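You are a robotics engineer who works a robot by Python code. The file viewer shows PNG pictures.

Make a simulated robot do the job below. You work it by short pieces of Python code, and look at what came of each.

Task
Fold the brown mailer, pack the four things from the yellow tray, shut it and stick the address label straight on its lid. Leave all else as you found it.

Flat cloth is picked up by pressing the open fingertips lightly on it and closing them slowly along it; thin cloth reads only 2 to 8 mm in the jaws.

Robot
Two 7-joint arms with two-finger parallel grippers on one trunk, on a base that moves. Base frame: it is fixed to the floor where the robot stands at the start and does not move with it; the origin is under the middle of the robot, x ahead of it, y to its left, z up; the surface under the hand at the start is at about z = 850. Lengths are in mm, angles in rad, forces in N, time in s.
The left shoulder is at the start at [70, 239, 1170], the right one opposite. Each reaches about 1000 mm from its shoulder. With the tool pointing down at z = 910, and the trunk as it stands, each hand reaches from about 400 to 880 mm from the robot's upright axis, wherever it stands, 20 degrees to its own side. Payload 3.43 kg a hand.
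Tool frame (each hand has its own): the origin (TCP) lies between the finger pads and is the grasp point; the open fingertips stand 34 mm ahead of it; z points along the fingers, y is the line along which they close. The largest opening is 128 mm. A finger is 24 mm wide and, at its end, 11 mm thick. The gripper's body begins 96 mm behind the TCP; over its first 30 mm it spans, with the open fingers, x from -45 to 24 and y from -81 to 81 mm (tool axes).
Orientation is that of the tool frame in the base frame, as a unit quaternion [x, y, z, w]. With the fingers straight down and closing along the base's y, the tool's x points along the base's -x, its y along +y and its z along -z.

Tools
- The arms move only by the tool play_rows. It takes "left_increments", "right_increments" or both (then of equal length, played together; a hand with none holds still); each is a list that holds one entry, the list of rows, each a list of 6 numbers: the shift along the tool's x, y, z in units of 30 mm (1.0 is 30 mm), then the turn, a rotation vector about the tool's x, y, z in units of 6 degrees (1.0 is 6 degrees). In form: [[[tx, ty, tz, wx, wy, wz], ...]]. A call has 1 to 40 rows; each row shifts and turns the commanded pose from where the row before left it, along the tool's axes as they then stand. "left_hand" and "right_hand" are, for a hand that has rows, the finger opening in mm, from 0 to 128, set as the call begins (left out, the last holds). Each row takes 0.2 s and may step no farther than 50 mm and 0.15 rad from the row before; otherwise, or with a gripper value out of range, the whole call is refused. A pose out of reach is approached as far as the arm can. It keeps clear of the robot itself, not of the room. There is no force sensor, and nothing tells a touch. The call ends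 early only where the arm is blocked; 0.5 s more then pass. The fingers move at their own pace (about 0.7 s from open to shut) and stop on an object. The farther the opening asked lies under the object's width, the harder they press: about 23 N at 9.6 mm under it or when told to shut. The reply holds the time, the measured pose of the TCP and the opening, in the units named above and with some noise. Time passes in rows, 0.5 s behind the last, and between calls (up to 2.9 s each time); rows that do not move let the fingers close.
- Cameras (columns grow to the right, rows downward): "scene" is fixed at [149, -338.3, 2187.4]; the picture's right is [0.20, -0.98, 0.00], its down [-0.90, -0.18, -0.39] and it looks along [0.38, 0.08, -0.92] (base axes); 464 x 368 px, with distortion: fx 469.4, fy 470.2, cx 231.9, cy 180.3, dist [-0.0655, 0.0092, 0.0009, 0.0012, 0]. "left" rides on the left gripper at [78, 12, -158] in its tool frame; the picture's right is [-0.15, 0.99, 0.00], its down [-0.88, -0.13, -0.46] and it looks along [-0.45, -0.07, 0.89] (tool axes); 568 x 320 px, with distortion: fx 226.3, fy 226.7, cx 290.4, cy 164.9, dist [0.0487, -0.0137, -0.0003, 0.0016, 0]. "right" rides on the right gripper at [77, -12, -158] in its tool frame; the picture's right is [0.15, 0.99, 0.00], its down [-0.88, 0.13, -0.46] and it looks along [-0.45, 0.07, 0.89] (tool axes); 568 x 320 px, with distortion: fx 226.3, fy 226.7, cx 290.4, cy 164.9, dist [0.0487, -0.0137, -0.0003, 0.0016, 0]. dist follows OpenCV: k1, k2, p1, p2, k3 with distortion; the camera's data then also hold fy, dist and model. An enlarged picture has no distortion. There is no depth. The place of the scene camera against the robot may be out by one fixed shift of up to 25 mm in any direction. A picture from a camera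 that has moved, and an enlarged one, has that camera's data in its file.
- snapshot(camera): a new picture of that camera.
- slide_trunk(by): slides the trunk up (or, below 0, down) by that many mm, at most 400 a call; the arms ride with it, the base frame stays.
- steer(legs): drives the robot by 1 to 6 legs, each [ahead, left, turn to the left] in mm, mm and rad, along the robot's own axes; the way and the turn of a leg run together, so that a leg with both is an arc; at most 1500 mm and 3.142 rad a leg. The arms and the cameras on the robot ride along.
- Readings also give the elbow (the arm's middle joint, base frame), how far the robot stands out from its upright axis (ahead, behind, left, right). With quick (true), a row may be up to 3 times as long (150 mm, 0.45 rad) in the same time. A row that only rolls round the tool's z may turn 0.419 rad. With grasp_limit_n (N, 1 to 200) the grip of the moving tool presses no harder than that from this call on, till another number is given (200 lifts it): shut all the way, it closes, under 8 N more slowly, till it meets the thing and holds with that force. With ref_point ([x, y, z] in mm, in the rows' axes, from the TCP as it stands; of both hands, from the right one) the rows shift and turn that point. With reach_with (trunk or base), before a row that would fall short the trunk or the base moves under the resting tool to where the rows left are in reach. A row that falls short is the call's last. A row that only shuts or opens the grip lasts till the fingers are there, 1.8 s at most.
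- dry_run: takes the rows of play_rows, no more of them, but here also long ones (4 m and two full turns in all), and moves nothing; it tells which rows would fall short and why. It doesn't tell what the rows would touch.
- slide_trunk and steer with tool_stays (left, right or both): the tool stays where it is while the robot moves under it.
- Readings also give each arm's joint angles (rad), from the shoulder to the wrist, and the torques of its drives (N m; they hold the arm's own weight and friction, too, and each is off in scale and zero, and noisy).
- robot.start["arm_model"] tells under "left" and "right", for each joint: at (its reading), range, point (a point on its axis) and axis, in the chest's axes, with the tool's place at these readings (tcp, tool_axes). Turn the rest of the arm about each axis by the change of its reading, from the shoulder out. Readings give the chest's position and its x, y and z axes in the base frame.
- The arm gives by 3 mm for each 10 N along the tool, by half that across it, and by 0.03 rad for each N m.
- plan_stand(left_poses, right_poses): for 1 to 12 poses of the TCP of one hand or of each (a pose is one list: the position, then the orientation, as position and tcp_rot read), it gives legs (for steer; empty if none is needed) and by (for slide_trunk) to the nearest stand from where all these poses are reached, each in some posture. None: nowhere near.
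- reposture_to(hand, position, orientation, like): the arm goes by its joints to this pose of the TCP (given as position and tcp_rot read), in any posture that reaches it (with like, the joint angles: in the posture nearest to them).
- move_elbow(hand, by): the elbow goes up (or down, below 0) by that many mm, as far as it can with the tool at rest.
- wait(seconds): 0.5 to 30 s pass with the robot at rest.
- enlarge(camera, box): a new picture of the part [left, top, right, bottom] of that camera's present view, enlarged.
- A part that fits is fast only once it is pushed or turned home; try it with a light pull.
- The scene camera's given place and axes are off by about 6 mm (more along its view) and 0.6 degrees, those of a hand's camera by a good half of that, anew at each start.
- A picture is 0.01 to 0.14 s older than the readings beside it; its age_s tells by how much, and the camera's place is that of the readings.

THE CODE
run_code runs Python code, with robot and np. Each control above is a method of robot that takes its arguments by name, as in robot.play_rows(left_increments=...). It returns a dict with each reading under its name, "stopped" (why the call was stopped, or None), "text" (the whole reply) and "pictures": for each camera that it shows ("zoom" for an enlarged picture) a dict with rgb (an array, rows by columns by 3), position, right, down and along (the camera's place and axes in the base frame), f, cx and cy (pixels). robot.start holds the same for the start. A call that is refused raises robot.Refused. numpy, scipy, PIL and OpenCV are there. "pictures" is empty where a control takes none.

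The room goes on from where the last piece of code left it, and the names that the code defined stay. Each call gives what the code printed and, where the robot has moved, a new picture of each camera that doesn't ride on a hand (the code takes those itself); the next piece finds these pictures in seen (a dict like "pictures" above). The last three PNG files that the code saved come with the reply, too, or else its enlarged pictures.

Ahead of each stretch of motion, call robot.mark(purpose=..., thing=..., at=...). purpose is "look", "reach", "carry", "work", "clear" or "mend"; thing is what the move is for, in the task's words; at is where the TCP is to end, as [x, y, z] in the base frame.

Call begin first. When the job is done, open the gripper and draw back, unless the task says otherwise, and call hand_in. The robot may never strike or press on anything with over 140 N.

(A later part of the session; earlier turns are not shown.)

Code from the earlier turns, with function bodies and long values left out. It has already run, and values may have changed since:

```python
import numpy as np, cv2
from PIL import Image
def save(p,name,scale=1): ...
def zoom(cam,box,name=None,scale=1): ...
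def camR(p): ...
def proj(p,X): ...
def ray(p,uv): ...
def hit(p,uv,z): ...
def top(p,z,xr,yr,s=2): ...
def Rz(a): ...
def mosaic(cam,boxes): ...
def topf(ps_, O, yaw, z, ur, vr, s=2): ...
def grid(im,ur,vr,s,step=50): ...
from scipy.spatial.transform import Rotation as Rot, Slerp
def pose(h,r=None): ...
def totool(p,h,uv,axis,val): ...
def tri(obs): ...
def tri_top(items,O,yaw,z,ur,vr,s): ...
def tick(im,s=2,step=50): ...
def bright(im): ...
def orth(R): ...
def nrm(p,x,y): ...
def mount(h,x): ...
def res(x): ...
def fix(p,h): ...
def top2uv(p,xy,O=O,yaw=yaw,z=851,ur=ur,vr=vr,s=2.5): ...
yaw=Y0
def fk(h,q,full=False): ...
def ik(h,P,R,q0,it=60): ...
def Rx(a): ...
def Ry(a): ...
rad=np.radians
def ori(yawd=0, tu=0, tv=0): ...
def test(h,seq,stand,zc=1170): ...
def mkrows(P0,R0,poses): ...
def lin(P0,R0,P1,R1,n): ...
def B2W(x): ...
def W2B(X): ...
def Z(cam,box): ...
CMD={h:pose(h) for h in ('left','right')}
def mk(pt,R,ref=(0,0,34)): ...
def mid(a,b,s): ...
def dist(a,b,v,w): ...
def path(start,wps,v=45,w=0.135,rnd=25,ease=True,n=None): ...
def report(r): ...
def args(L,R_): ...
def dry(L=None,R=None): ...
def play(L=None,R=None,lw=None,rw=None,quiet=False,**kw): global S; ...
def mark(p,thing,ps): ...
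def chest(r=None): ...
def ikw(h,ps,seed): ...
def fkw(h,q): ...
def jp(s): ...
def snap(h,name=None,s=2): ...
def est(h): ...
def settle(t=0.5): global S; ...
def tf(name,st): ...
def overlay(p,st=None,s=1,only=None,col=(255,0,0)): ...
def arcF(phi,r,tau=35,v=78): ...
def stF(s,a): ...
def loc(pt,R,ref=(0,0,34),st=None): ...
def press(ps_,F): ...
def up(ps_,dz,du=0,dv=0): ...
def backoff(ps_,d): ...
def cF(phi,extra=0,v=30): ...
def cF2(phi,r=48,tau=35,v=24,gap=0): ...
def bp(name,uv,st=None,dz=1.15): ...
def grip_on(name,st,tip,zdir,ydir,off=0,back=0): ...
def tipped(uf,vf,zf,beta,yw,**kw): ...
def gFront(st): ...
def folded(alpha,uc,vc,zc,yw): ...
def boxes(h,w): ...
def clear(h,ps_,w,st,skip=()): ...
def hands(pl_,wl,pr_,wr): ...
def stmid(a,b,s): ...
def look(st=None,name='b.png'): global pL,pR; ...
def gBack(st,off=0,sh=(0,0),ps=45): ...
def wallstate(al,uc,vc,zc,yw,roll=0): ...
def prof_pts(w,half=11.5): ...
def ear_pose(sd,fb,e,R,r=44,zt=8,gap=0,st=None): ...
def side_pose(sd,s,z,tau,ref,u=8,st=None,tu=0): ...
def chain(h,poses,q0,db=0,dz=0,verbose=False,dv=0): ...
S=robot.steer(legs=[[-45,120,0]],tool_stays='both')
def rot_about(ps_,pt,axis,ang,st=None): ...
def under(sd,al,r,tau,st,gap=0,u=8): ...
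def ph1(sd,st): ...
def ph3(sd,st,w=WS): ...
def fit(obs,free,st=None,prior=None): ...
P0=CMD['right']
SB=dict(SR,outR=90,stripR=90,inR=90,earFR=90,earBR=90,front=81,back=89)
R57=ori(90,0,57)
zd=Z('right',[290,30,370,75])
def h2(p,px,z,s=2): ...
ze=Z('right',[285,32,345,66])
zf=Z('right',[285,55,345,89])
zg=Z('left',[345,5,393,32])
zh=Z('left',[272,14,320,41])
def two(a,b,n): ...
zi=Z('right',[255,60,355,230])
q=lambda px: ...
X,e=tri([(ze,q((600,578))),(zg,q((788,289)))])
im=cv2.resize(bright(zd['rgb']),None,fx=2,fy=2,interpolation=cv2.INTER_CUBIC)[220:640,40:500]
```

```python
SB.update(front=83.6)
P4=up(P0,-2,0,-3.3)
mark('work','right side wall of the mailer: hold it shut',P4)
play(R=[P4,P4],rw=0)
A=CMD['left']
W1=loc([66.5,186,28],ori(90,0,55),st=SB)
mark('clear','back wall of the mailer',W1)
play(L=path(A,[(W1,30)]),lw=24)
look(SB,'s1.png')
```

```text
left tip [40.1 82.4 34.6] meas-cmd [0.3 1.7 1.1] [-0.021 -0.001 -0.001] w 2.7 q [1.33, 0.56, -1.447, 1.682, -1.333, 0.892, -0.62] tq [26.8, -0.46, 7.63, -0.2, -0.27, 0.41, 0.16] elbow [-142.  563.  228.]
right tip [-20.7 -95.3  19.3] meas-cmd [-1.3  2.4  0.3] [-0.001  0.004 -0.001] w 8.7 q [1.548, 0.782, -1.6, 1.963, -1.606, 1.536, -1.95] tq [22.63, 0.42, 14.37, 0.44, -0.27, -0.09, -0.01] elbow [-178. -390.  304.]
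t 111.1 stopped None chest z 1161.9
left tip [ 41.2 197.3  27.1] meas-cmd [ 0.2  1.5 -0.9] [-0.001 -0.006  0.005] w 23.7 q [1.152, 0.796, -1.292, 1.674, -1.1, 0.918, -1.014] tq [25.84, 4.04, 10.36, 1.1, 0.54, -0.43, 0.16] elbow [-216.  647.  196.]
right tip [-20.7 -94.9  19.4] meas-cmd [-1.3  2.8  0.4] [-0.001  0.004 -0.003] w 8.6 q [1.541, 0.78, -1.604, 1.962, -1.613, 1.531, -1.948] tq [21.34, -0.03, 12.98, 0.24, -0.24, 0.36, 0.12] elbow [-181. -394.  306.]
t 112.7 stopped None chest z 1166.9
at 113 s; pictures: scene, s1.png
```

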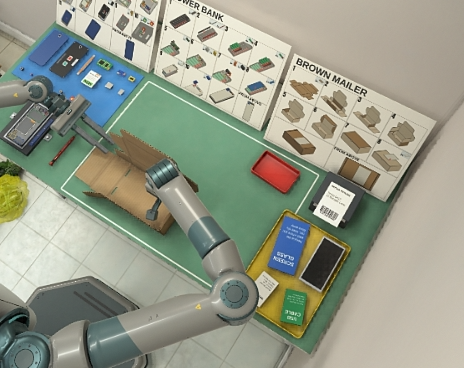

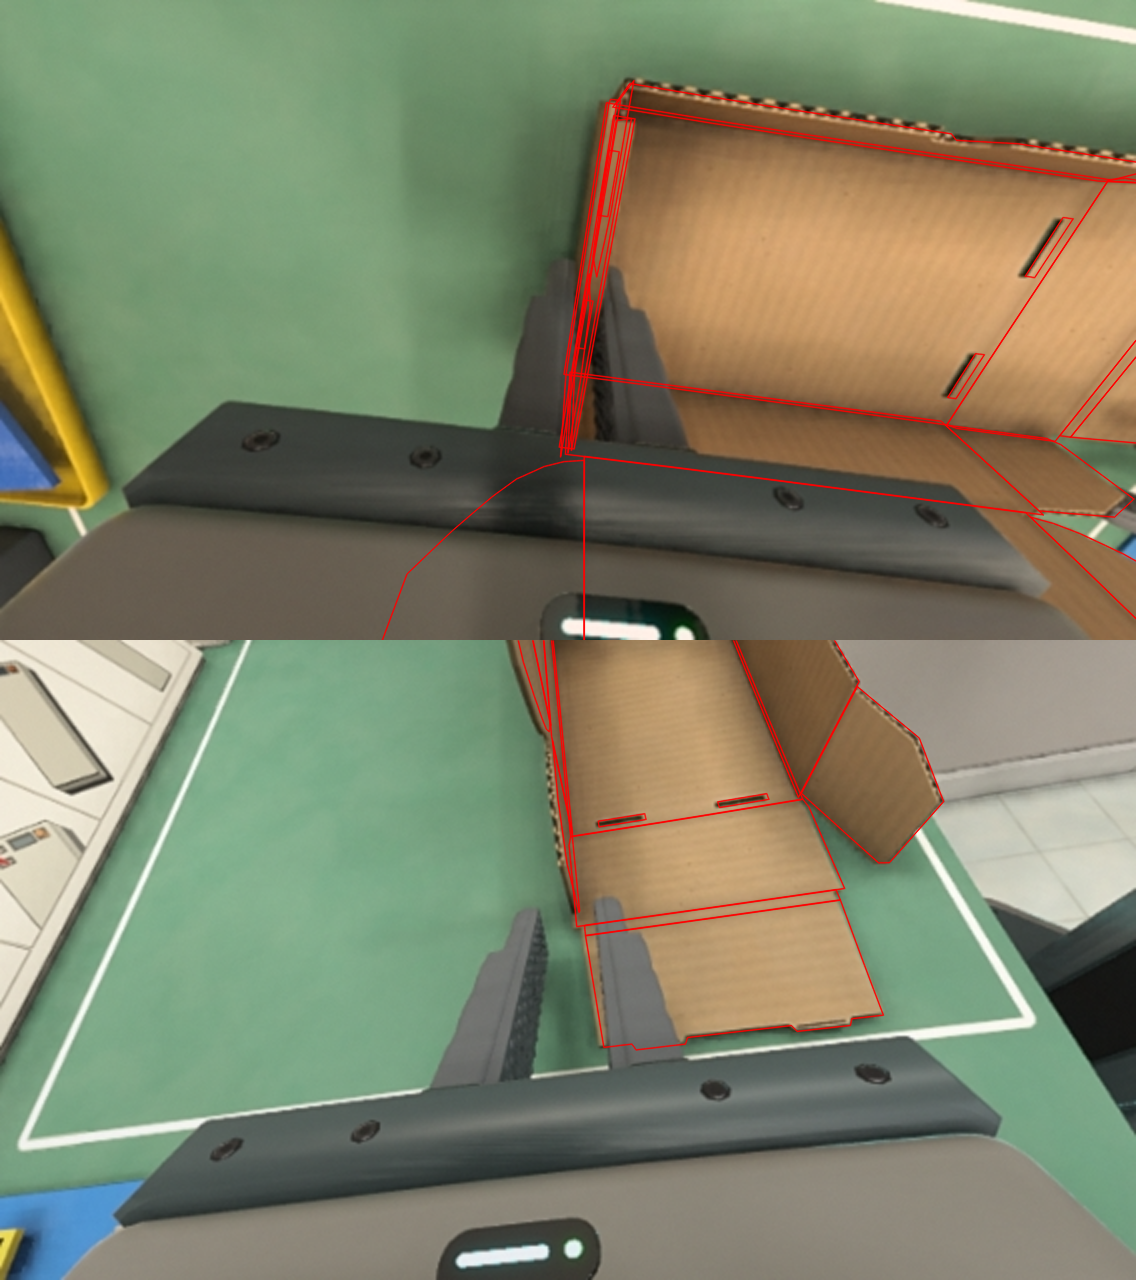

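```python
zj=Z('left',[235,0,495,146]); Image.fromarray(np.vstack([cv2.resize(zj['rgb'],None,fx=2,fy=2,interpolation=cv2.INTER_CUBIC),overlay(zj,SB,2)])).save('t2.png')
```

```text
at 113 s; pictures: t2.png
```

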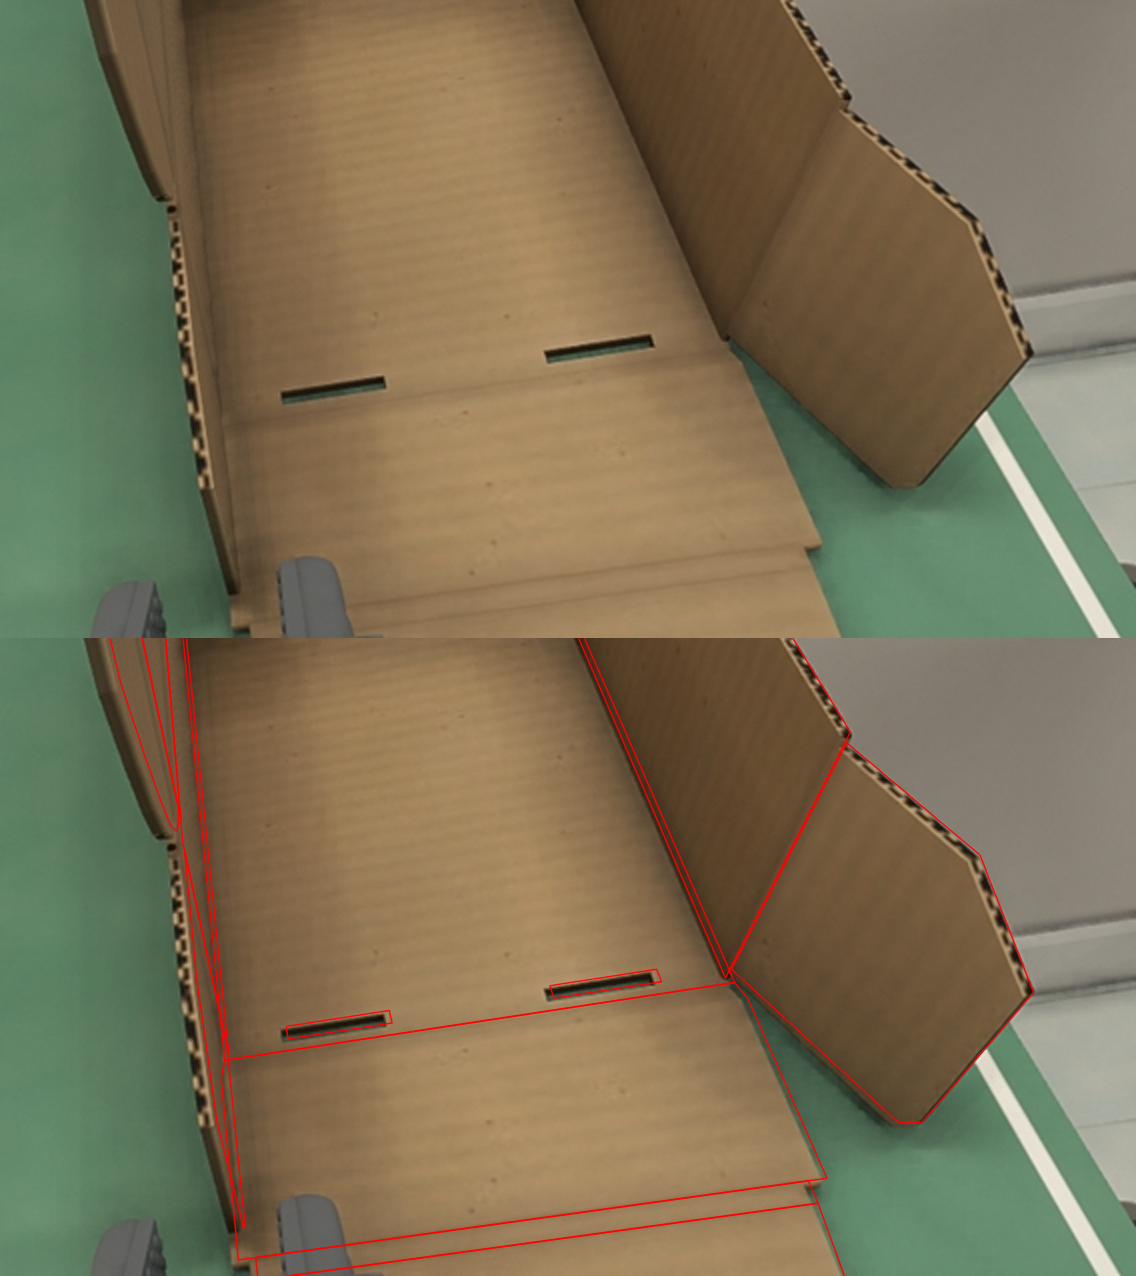

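```python
ob=[(zj,2,'floor',(48.7,103.6),(282,404)),(zj,2,'floor',(21.1,99),(384,376)),(zj,2,'floor',(-21.1,103.6),(547,362)),(zj,2,'floor',(-48.7,99),(651,335)),(zj,2,'outL',(-67.4,170.7),(820,544)),(zj,2,'outL',(67.4,170.7),(231,624)),
(zj,2,'back',(128.7,104.7),(172,207),0),(zj,2,'earBL',(110.7,166.3),(206,486),0),(zj,2,'front',(-128.5,104.7),(846,100),0),(zj,2,'earFL',(-110.7,166.3),(1029,355),0),(zj,2,'earFL',(-124.5,141.7),(975,222),0)]
SL=fit(ob,['u','v','yaw','front','back','earBL','earFL'],SB)
P,R_=zj['tool']; print('pic-cmd',(Rz(-yaw)@(P-CMD['left'][0])).round(1),(Rz(-yaw)@Rot.from_matrix(R_@CMD['left'][1].T).as_rotvec()).round(3))
```

```text
{'u': -25.5, 'v': 11.1, 'yaw': -0.6, 'front': 84.3, 'back': 89.5, 'earBL': 0.5, 'earFL': -23.5} res mm [-0.1 -0.2 -0.2 -0.3  0.3  0.4  0.1 -0.1 -0.1  0.3 -0.2  0.2  0.   0.
  0.   0.3 -0.  -0.4  0.1  0.4 -0.1 -0.6]
pic-cmd [1.3 2.4 0.5] [ 0.001 -0.004  0.004]
at 113 s; pictures: none, as the robot has not moved
```

```python
SL.update(u=-26.3,v=9.2)
W2=loc([86,184,23],R57,st=SL)
e0=ear_pose(1,1,0,R57,44,10,gap=7,st=SL)
angs=(15,30,45,60,75,90,105,120,135,150,162,169)
es=[ear_pose(1,1,e,R57,43,10,st=SL) for e in angs]
Lp=path(CMD['left'],[(W2,16),(e0,18)]+[(p,16) for p in es[:-2]]+[(p,9) for p in es[-2:]],rnd=8)
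bk=[ear_pose(1,1,e,R57,43,10,gap=1,st=SL) for e in (150,135,120,105,90,75,62)]
Lb=path(Lp[-1],[(p,24) for p in bk],rnd=8)
print(len(Lp),len(Lb),[clear('left',p,0,SL)[0] for p in Lp[:4]])
mark('work','left back ear of the mailer: fold in',Lb[-1])
play(L=Lp+[Lp[-1]]+Lb,lw=0)
look(dict(SL,earBL=87),'s1.png')
```

```text
14 5 [(12.1, 'tip+', 'earBL'), (10.6, 'tip+', 'earBL'), (7.7, 'tip+', 'earBL'), (3.2, 'tip+', 'earBL')]
left tip [  8.1 143.9  21.4] meas-cmd [-0.2  0.3  1.6] [-0.002 -0.001 -0.001] w 0.0 q [1.121, 0.752, -1.323, 1.777, -1.182, 0.805, -0.906] tq [26.03, 3.54, 9.64, 0.68, 0.35, -0.52, 0.17] elbow [-206.  635.  183.]
right tip [-20.7 -95.1  19.3] meas-cmd [-1.3  2.6  0.3] [-0.001  0.004 -0.003] w 8.6 q [1.538, 0.78, -1.606, 1.962, -1.616, 1.527, -1.948] tq [21.76, -0.23, 13.5, -0.51, -0.32, 0.34, 0.02] elbow [-183. -397.  308.]
t 117.2 stopped None chest z 1169.2
at 117 s; pictures: scene, s1.png
```

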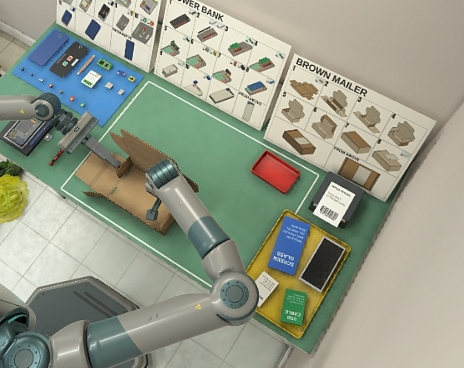

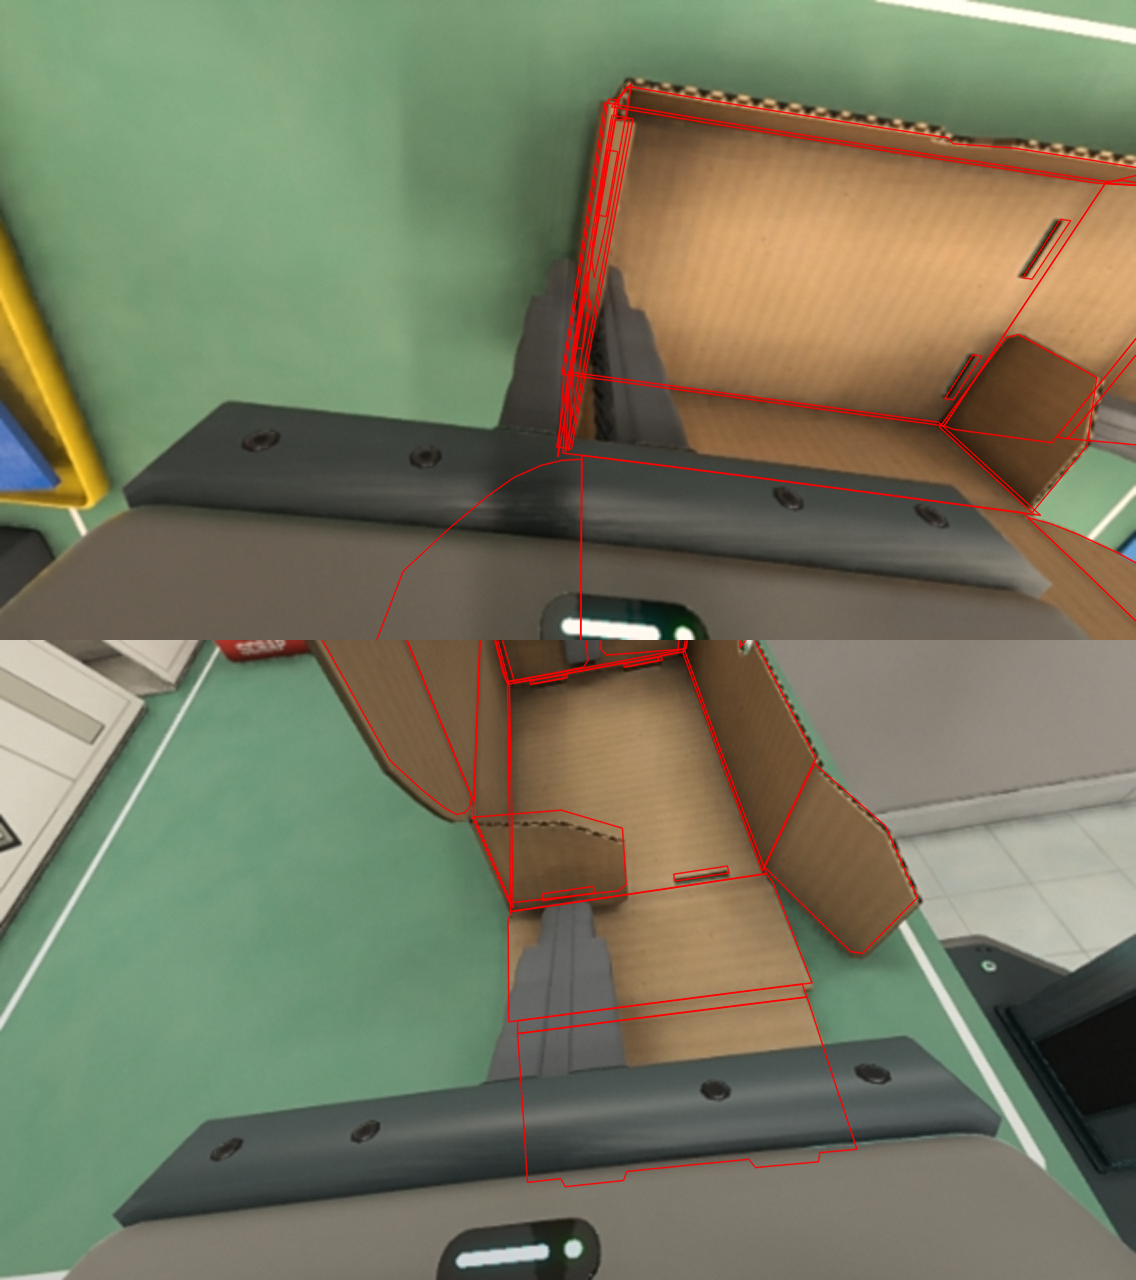

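```python
SL.update(earBL=82)
V1=loc([-55,182,24],R57,st=SL); V2=loc([-116,186,24],R57,st=SL); V3=loc([-114,152,20],R57,st=SL)
angs=(0,15,30,45,60,75,90,105,120,135,150,162,170)
zts=(10,10,10,11,12,13,14,14,13,12,11,10,10)
es=[ear_pose(1,-1,e,R57,43,z_,st=SL) for e,z_ in zip(angs,zts)]
Lp=path(CMD['left'],[(V1,40),(V2,36),(V3,24),(es[0],18)]+[(p,16) for p in es[1:-2]]+[(p,9) for p in es[-2:]],rnd=14)
bk=[ear_pose(1,-1,e,R57,43,10,gap=1,st=SL) for e in (150,135,120,105,90,75,62)]
Lb=path(Lp[-1],[(p,24) for p in bk],rnd=8)
print(len(Lp),len(Lb),[(W2B(p[0]+34*p[1][:,2]).round().tolist(),clear('left',p,0,SL,skip=('outL','inL','stripL','table','floor'))[0]) for p in Lp[:10]])
for e,p in zip(angs,es): print(e,clear('left',p,0,dict(SL,earFL=e),skip=('earFL','outL','floor'))[0])
dry(L=Lp+Lb)
```

```text
18 5 [([-5.0, 151.0, 20.0], (21.5, 'tip+', 'earBL')), ([-38.0, 169.0, 22.0], (39.7, 'tip-', 'earBL')), ([-72.0, 187.0, 24.0], (35.2, 'tip+', 'earFL')), ([-107.0, 194.0, 24.0], (14.9, 'tip+', 'earFL')), ([-138.0, 191.0, 23.0], (14.2, 'tip-', 'earFL')), ([-138.0, 168.0, 21.0], (6.4, 'tip-', 'earFL')), ([-122.0, 160.0, 20.0], (-6.1, 'tip-', 'earFL')), ([-105.0, 158.0, 20.0], (-4.4, 'tip+', 'earFL')), ([-90.0, 159.0, 20.0], (7.8, 'tip+', 'earFL')), ([-75.0, 155.0, 20.0], (20.2, 'tip+', 'earFL'))]
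0 (9.7, 'tip+', 'table')
15 (9.7, 'tip+', 'table')
30 (9.7, 'tip+', 'table')
45 (10.7, 'tip+', 'table')
60 (11.7, 'tip+', 'table')
75 (12.7, 'tip+', 'table')
90 (13.7, 'tip+', 'table')
105 (13.7, 'tip+', 'table')
120 (12.1, 'shank-', 'earBL')
135 (11.7, 'tip+', 'table')
150 (10.7, 'tip+', 'table')
162 (8.7, 'shank+', 'front')
170 (3.6, 'shank+', 'front')
dry: every row is in reach
at 117 s; pictures: scene
```

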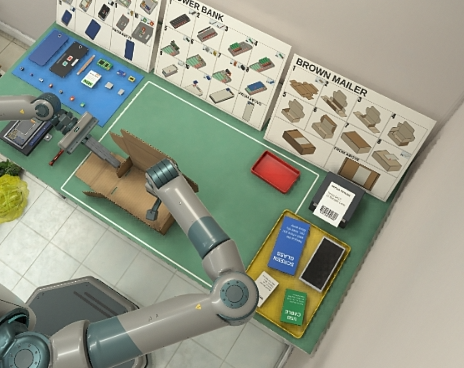

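```python
es[-1]=ear_pose(1,-1,172,R57,43,10,st=SL)
Lp=path(CMD['left'],[(V1,40),(V2,36),(V3,24),(es[0],18)]+[(p,16) for p in es[1:-2]]+[(p,9) for p in es[-2:]],rnd=14)
Lb=path(Lp[-1],[(p,24) for p in bk],rnd=8)
mark('work','left front ear of the mailer: fold in',Lb[-1])
play(L=Lp+[Lp[-1]]+Lb)
look(dict(SL,earFL=85),'s1.png')
```

```text
left tip [-58.9 144.1  20.2] meas-cmd [-0.6 -0.1  0.3] [-0.003  0.     0.   ] w 0.0 q [1.119, 0.848, -1.395, 2.004, -1.299, 0.689, -0.754] tq [22.25, 4.25, 9.71, 0.88, 0.3, -0.61, 0.2] elbow [-233.  659.  187.]
right tip [-20.6 -94.9  19.3] meas-cmd [-1.2  2.7  0.3] [-0.001  0.004 -0.003] w 8.5 q [1.539, 0.78, -1.604, 1.96, -1.614, 1.529, -1.95] tq [21.96, 1.13, 14.14, -0.47, -0.39, 0.15, -0.09] elbow [-182. -396.  306.]
t 122.4 stopped None chest z 1169.7
at 122 s; pictures: scene, s1.png
```

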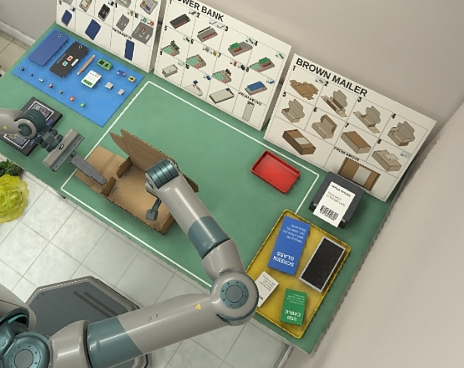

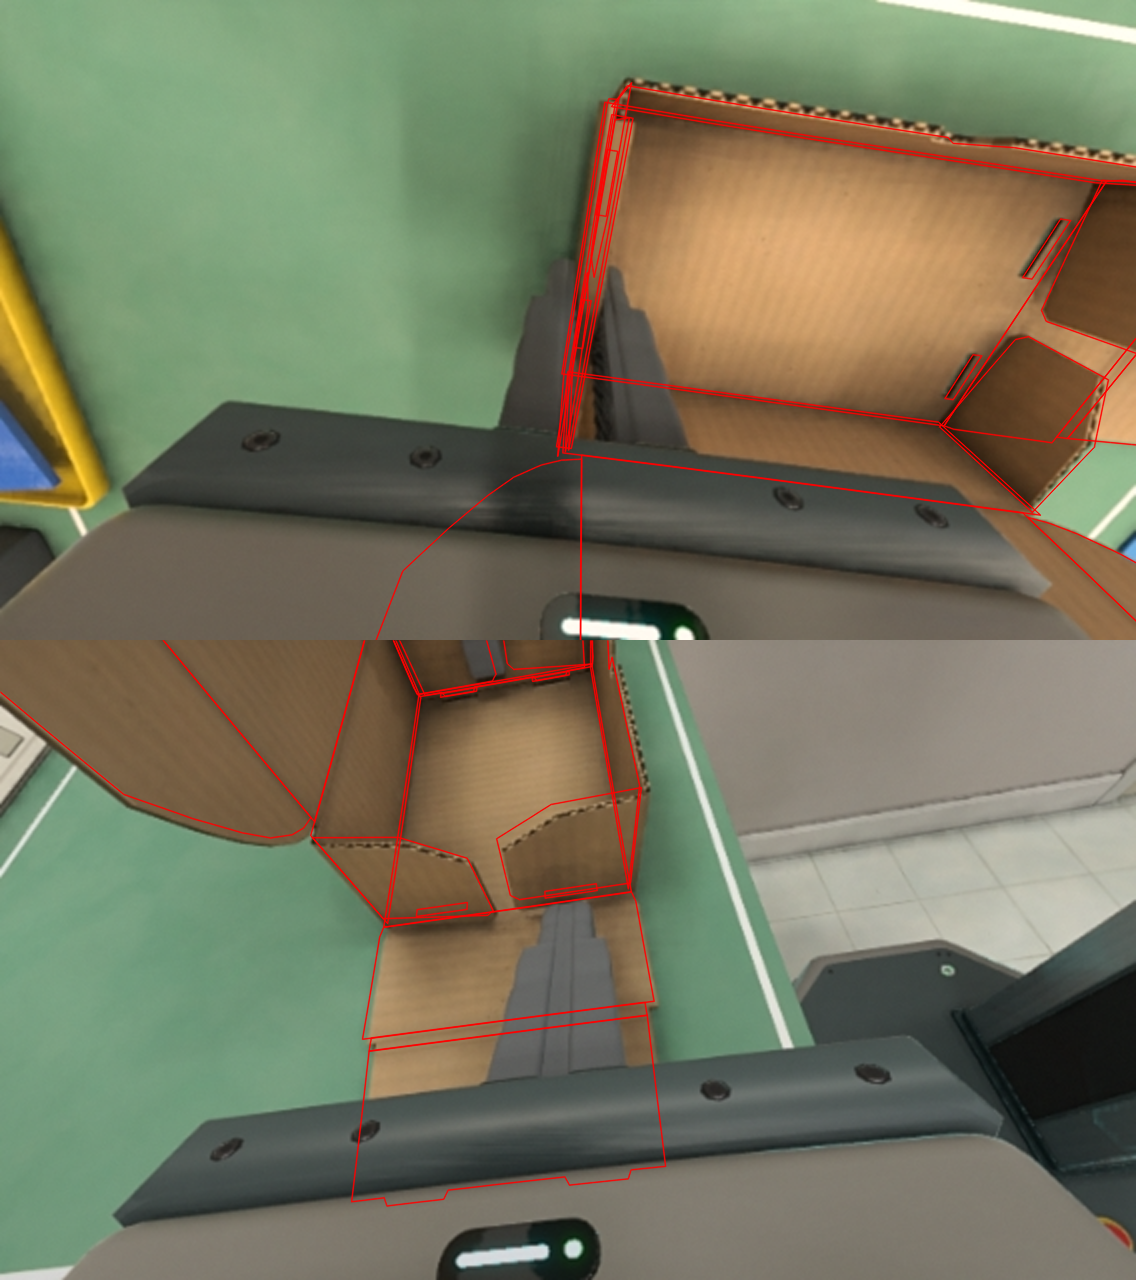

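```python
SL.update(earFL=80,front=84)
RF=Rz(rad(12))@R57
def wall_push(uface,v,z,R,fb=-1,st=None):
    pts=(prof_pts(0)-[0,0,34])@R.T
    e=pts[:,0].max() if fb<0 else pts[:,0].min()
    return loc([uface-e,v,z],R,st=st)
F1=loc([-72,146,36],Rz(rad(5))@R57,st=SL); F2=wall_push(-86,124,50,RF,st=SL); F3=wall_push(-80,90,53,RF,st=SL); F4=wall_push(-65.2,88,53,RF,st=SL)
Lp=path(CMD['left'],[(F1,30),(F2,28),(F3,24),(F4,6)],rnd=10)
print([(W2B(p[0]+34*p[1][:,2]).round().tolist(),clear('left',p,0,SL)[0]) for p in Lp])
print(clear('left',F4,0,dict(SL,front=92))[:4])
dry(L=Lp)
mark('work','front wall of the mailer: push upright',F4)
play(L=Lp)
look(dict(SL,front=91),'s1.png')
zj=Z('left',[170,0,330,90]); save(zj,'t2.png',2)
```

```text
[([-68.0, 147.0, 24.0], (11.4, 'tip+', 'outL')), ([-91.0, 154.0, 34.0], (21.4, 'tip+', 'outL')), ([-111.0, 144.0, 44.0], (23.1, 'tip-', 'front')), ([-120.0, 124.0, 51.0], (11.0, 'tip-', 'earFL')), ([-116.0, 104.0, 53.0], (5.2, 'tip-', 'front')), ([-109.0, 99.0, 53.0], (-1.3, 'tip-', 'front')), ([-104.0, 98.0, 53.0], (-5.6, 'tip-', 'front')), ([-102.0, 98.0, 53.0], (-6.4, 'tip-', 'front'))]
[(-0.4, 'tip-', 'front'), (2.9, 'tip-', 'earFL'), (10.0, 'tip+', 'front'), (13.9, 'tip+', 'earFL')]
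dry: every row is in reach
left tip [-102.9   99.6   53.1] meas-cmd [-1.3  1.7  0.1] [-0.    -0.004 -0.003] w 0.0 q [1.131, 0.815, -1.414, 2.309, -2.023, 0.653, 0.131] tq [22.27, 2.59, 8.96, 0.42, -0.45, -1.06, 0.16] elbow [-222.  651.  188.]
right tip [-20.3 -95.5  19.3] meas-cmd [-0.9  2.2  0.3] [-0.001  0.006 -0.01 ] w 8.5 q [1.539, 0.78, -1.604, 1.96, -1.614, 1.529, -1.943] tq [22.23, -0.98, 14.2, 0.71, 0.43, 0.14, -0.25] elbow [-182. -396.  306.]
t 124.4 stopped None chest z 1169.5
at 124 s; pictures: scene, s1.png, t2.png
```

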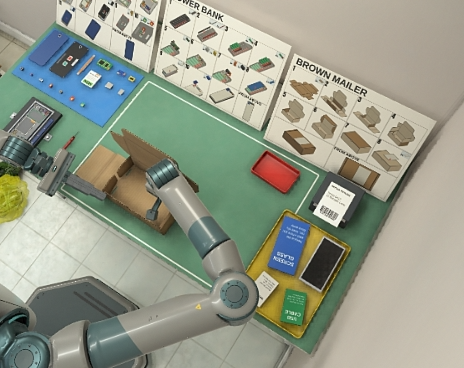

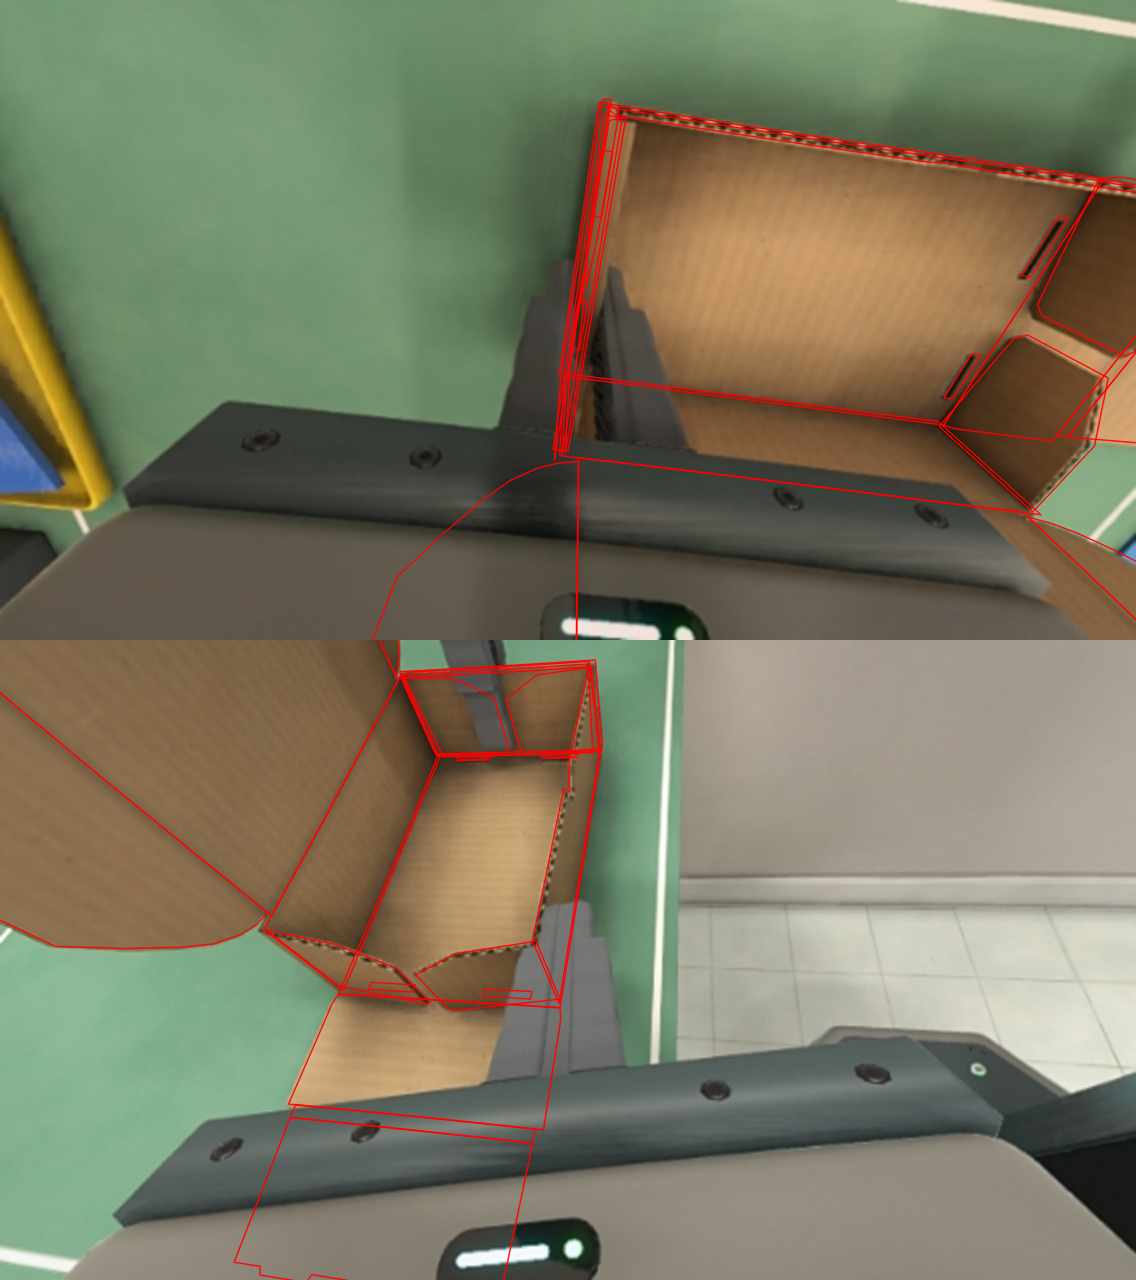

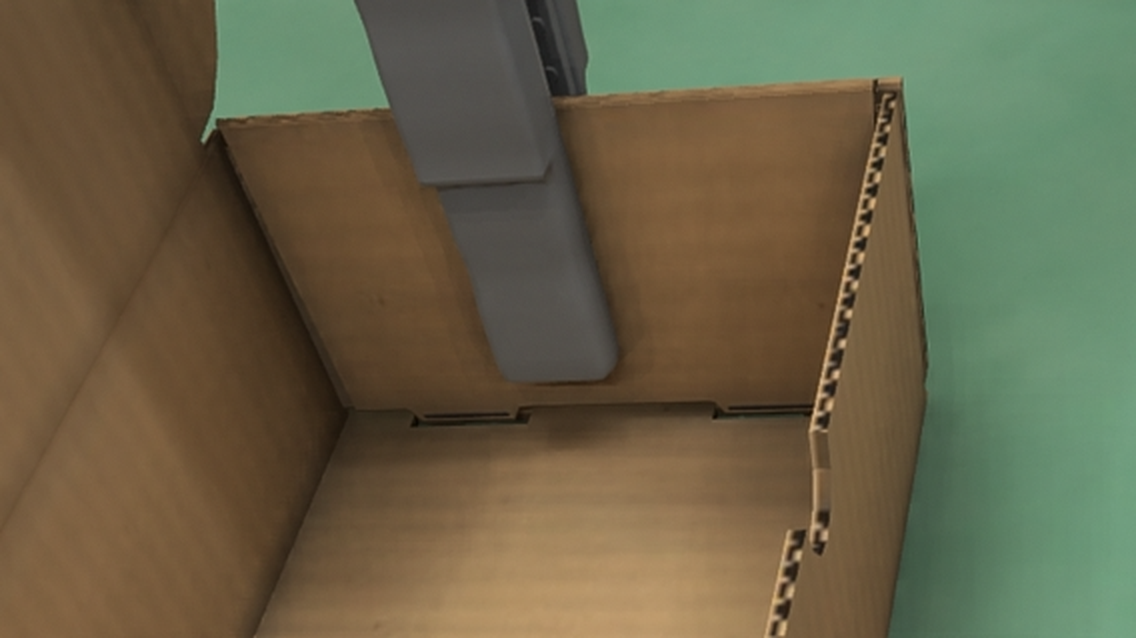

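```python
bx=[220,48,256,68]
za=Z('left',bx)
P5=up(P4,-14)
mark('work','right side wall of the mailer: press tabs home',P5)
r=play(R=[up(P4,-5),up(P4,-10),P5,P5])
print(r['text'][:150])
zb=Z('left',bx); two(za,zb,'t2.png')
```

```text
left tip [-103.9   99.9   54.2] meas-cmd [-2.4  2.   1.1] [-0.002 -0.007  0.003] w 0.0 q [1.129, 0.813, -1.414, 2.304, -2.023, 0.651, 0.129] tq [22.02, 2.97, 8.75, 0.92, -0.12, -0.87, 0.21] elbow [-222.  653.  187.]
right tip [-18.6 -96.6  14.7] meas-cmd [0.6 1.1 9.7] [-0.002 -0.    -0.005] w 8.9 q [1.531, 0.778, -1.604, 1.951, -1.625, 1.524, -1.95] tq [11.49, 0.45, 2.2, -0.43, -0.8, -1.13, -0.16] elbow [-181. -394.  305.]
t 125.4 stopped None chest z 1168.1
time_s: 125.4
left_position: [564.0, 164.2, 923.1]
left_tcp_rot: [-0.565, 0.672, -0.311, -0.364]
left_width: 0.0
left_joint angles: [1.129, 0.813, -1.
at 125 s; pictures: scene, t2.png
```

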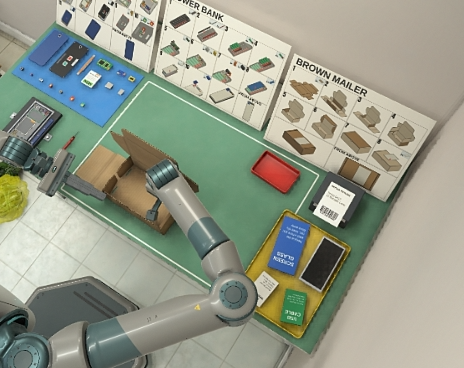

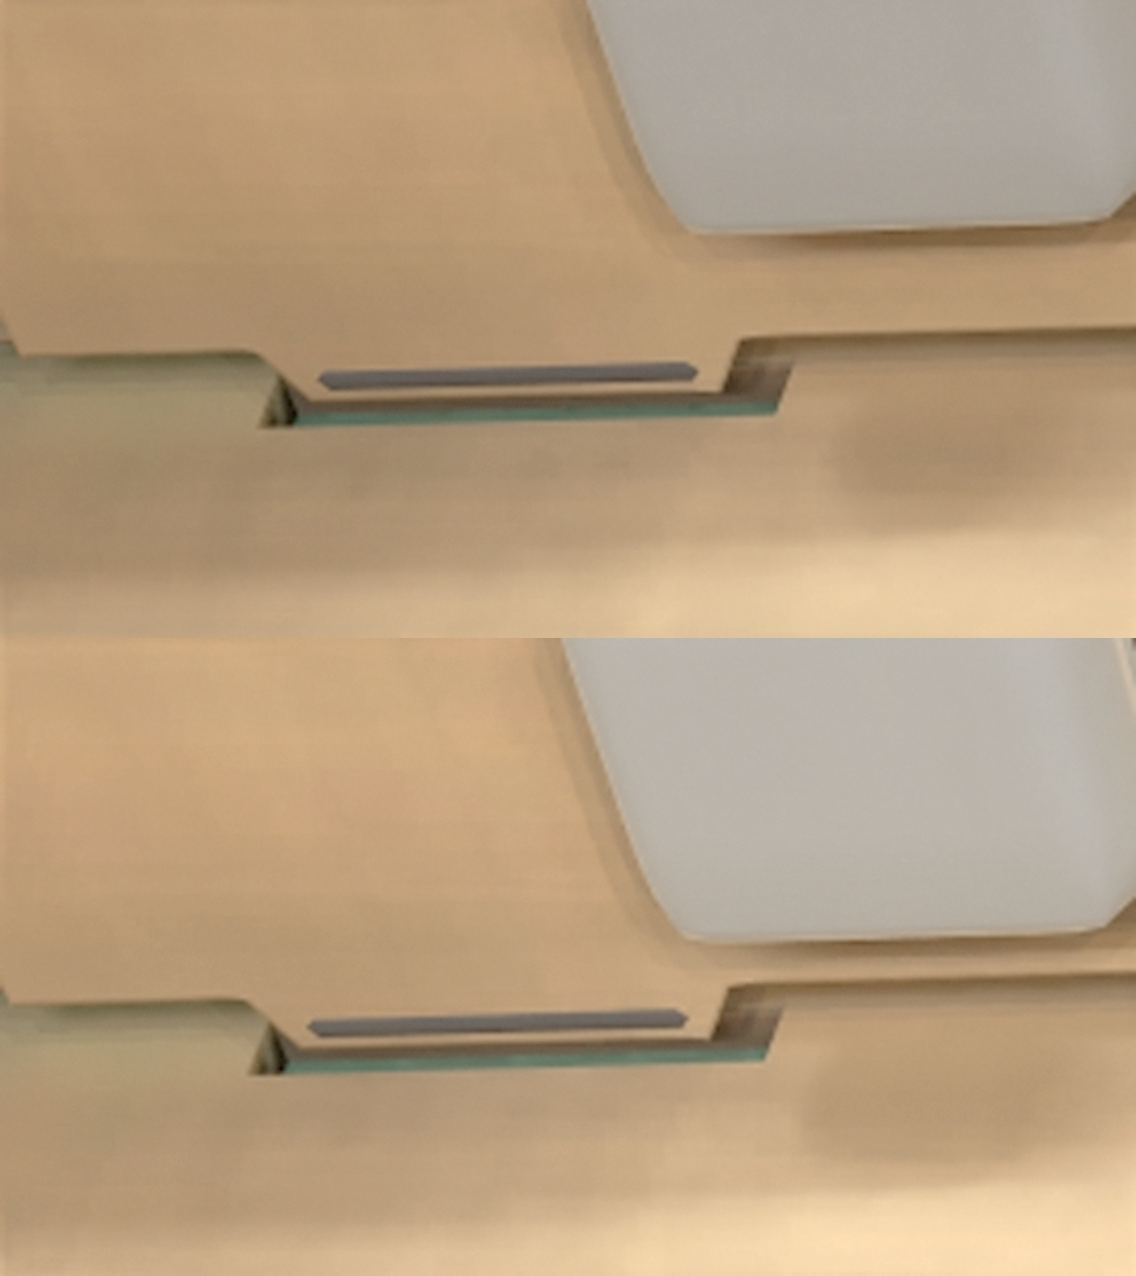

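```python
za=Z('left',[284,5,306,17]); zb=Z('left',[194,12,216,24]); two(za,zb,'t2.png')
zc=Z('right',[292,42,332,64]); zd=Z('left',[262,50,298,70]); two(zc,zd,'t3.png')
print(W2B(za['position']),za['f'])
```

```text
[-142.96326229  216.25182804  222.83862008] 3579.4
at 125 s; pictures: t2.png, t3.png
```

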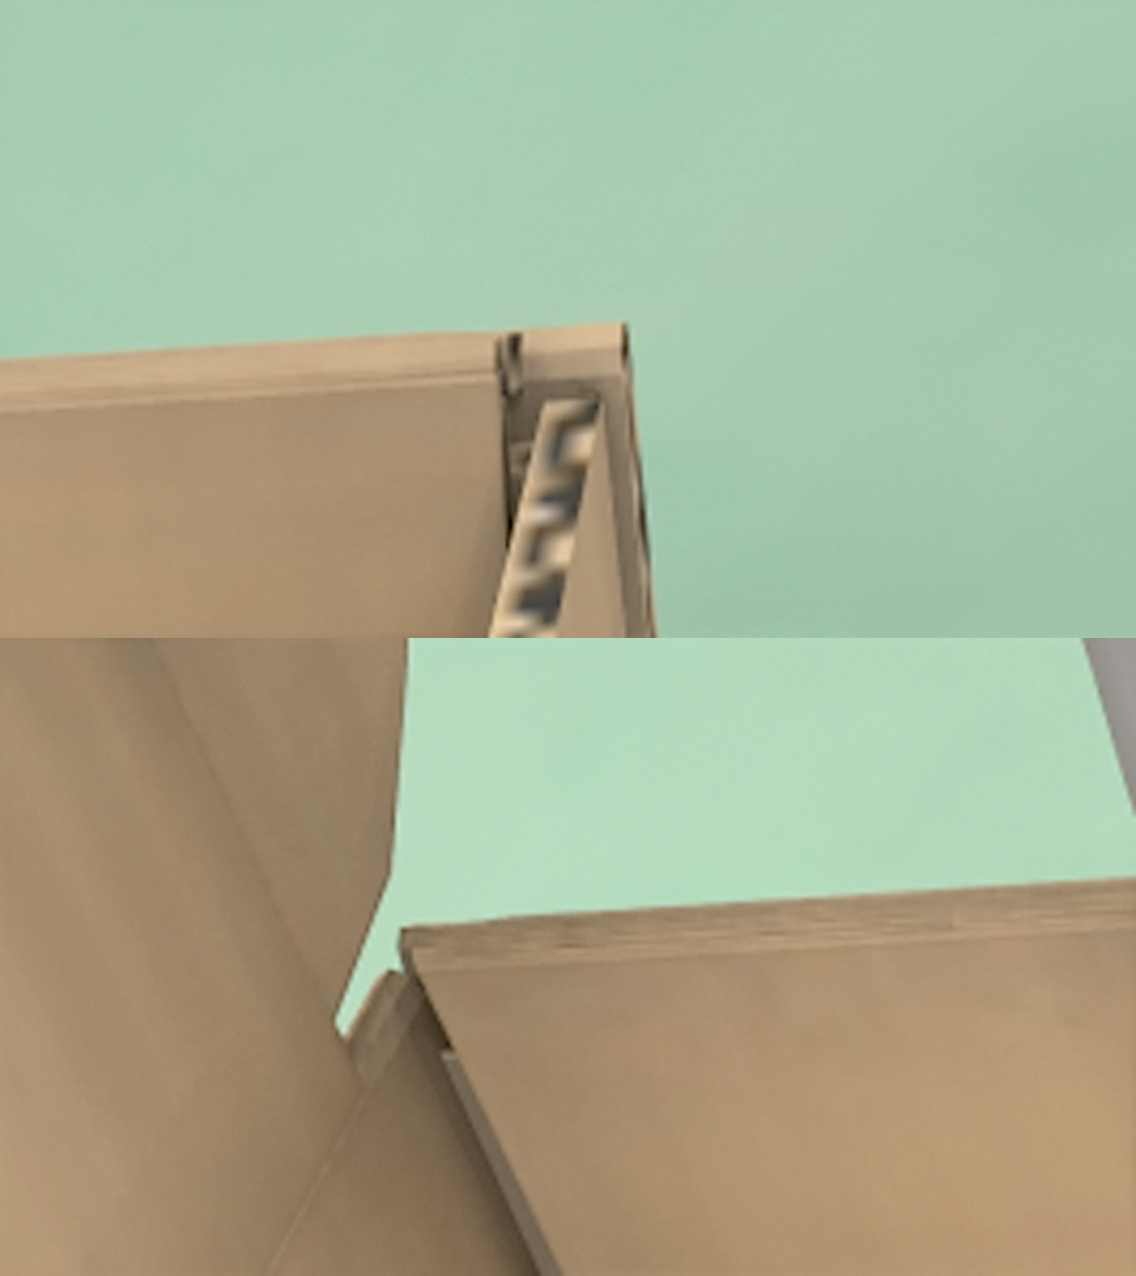

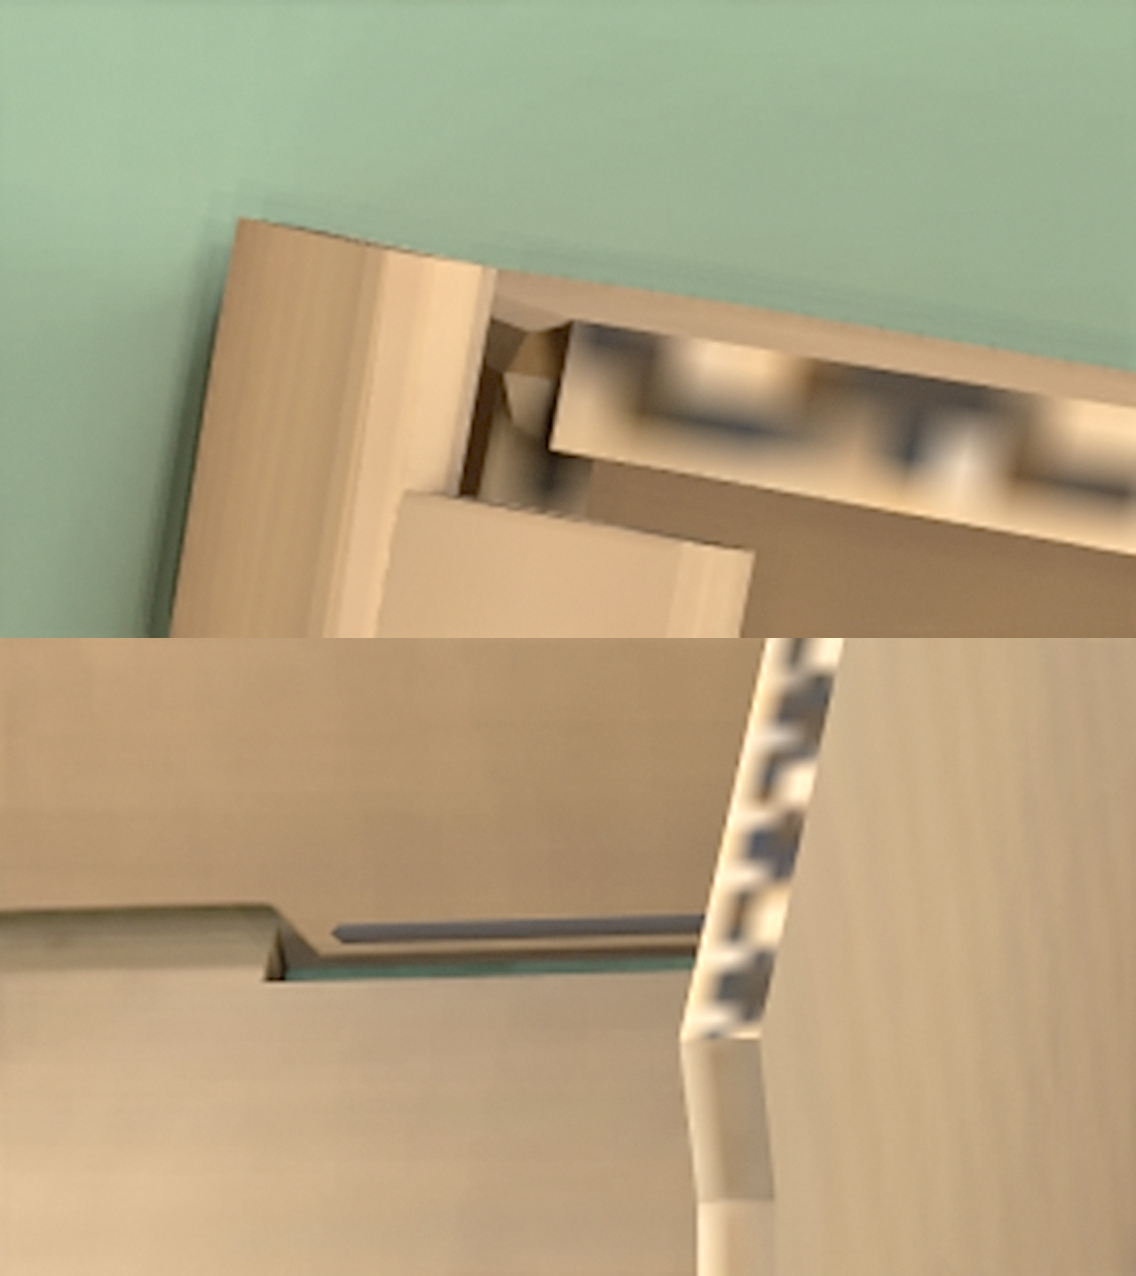

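```python
SL.update(front=90,stripR=68,inR=112)
def top_pose(sd,u,z,R,st,s=5.5):
    return loc([u,sd*(107.7-s),z],R,(-11.0,0,33.5),st)
for az,tau in ((45,52),(40,50),(50,50),(35,50)):
    RT=Rz(rad(az))@ori(90,0,tau)
    T1=top_pose(-1,-40,76,RT,SL); T2=top_pose(-1,-40,65,RT,SL)
    G1=wall_push(-76,84,66,RF,st=SL); G2=loc([-78,55,92],Rz(rad(18))@ori(90,0,56),st=SL); G3=top_pose(-1,-44,92,RT,SL,s=25)
    Lp=path(CMD['left'],[(G1,22),(G2,40),(G3,45),(T1,20)],rnd=14)
    print(az,tau,len(Lp),hands(T2,0,CMD['right'],9),min(clear('left',p,0,SL)[0] for p in Lp[1:]),chain('left',Lp+[T2],S['left_joint angles']))
```

```text
45 52 8 (17.2, 'tip-', 'shank+') (7.3, 'tip+', 'inR') (0.0, 0.15, 147, 365, array([ 1.1706423 ,  0.08666136, -1.43801034,  2.11649415, -2.68694781,
        1.43963849,  1.09615182]))
40 50 8 (17.5, 'tip-', 'shank+') (7.3, 'tip+', 'inR') (0.0, 0.16, 159, 377, array([ 1.18527792,  0.11236794, -1.4138896 ,  2.09665782, -2.58784724,
        1.36667067,  0.99786797]))
50 50 9 (16.4, 'tip-', 'shank+') (7.4, 'tip+', 'inR') (0.0, 0.15, 150, 346, array([ 1.22295095,  0.04313361, -1.47512053,  2.09707489, -2.66494145,
        1.51864916,  1.21165378]))
35 50 8 (17.7, 'tip-', 'shank-') (7.3, 'tip+', 'inR') (0.0, 0.17, 161, 391, array([ 1.18004306,  0.14363884, -1.39388566,  2.08584726, -2.5285288 ,
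        1.28617724,  0.89344892]))
at 125 s; pictures: none, as the robot has not moved
```

```python
RT=Rz(rad(35))@ori(90,0,50)
T1=top_pose(-1,-40,74,RT,SL); G3=top_pose(-1,-44,92,RT,SL,s=25)
Lp=path(CMD['left'],[(G1,22),(G2,40),(G3,45),(T1,18)],rnd=14)
P6=up(P5,8.5)
Rp=[up(P5,4),P6]+[P6]*(len(Lp)-2)
if dry(L=Lp,R=Rp):
    mark('reach','right side wall of the mailer: its top',T1)
    play(L=Lp,R=Rp)
    look(SL,'s1.png')
```

```text
dry: every row is in reach
left tip [ -65.4 -100.2   82.2] meas-cmd [-2.4 -1.4  0. ] [-0.002 -0.     0.003] w 0.0 q [1.159, 0.127, -1.354, 2.119, -2.536, 1.346, 0.883] tq [24.09, -2.45, 9.49, 1.11, -0.76, -0.55, 0.28] elbow [-114.  384.  150.]
right tip [-18.8 -96.2  14.6] meas-cmd [0.3 1.5 1.1] [-0.001 -0.004  0.001] w 8.3 q [1.531, 0.778, -1.604, 1.962, -1.628, 1.525, -1.946] tq [19.93, 0.67, 10.68, 0.51, 0.21, 0.31, 0.01] elbow [-179. -395.  303.]
t 128.0 stopped None chest z 1169.8
at 128 s; pictures: scene, s1.png
```

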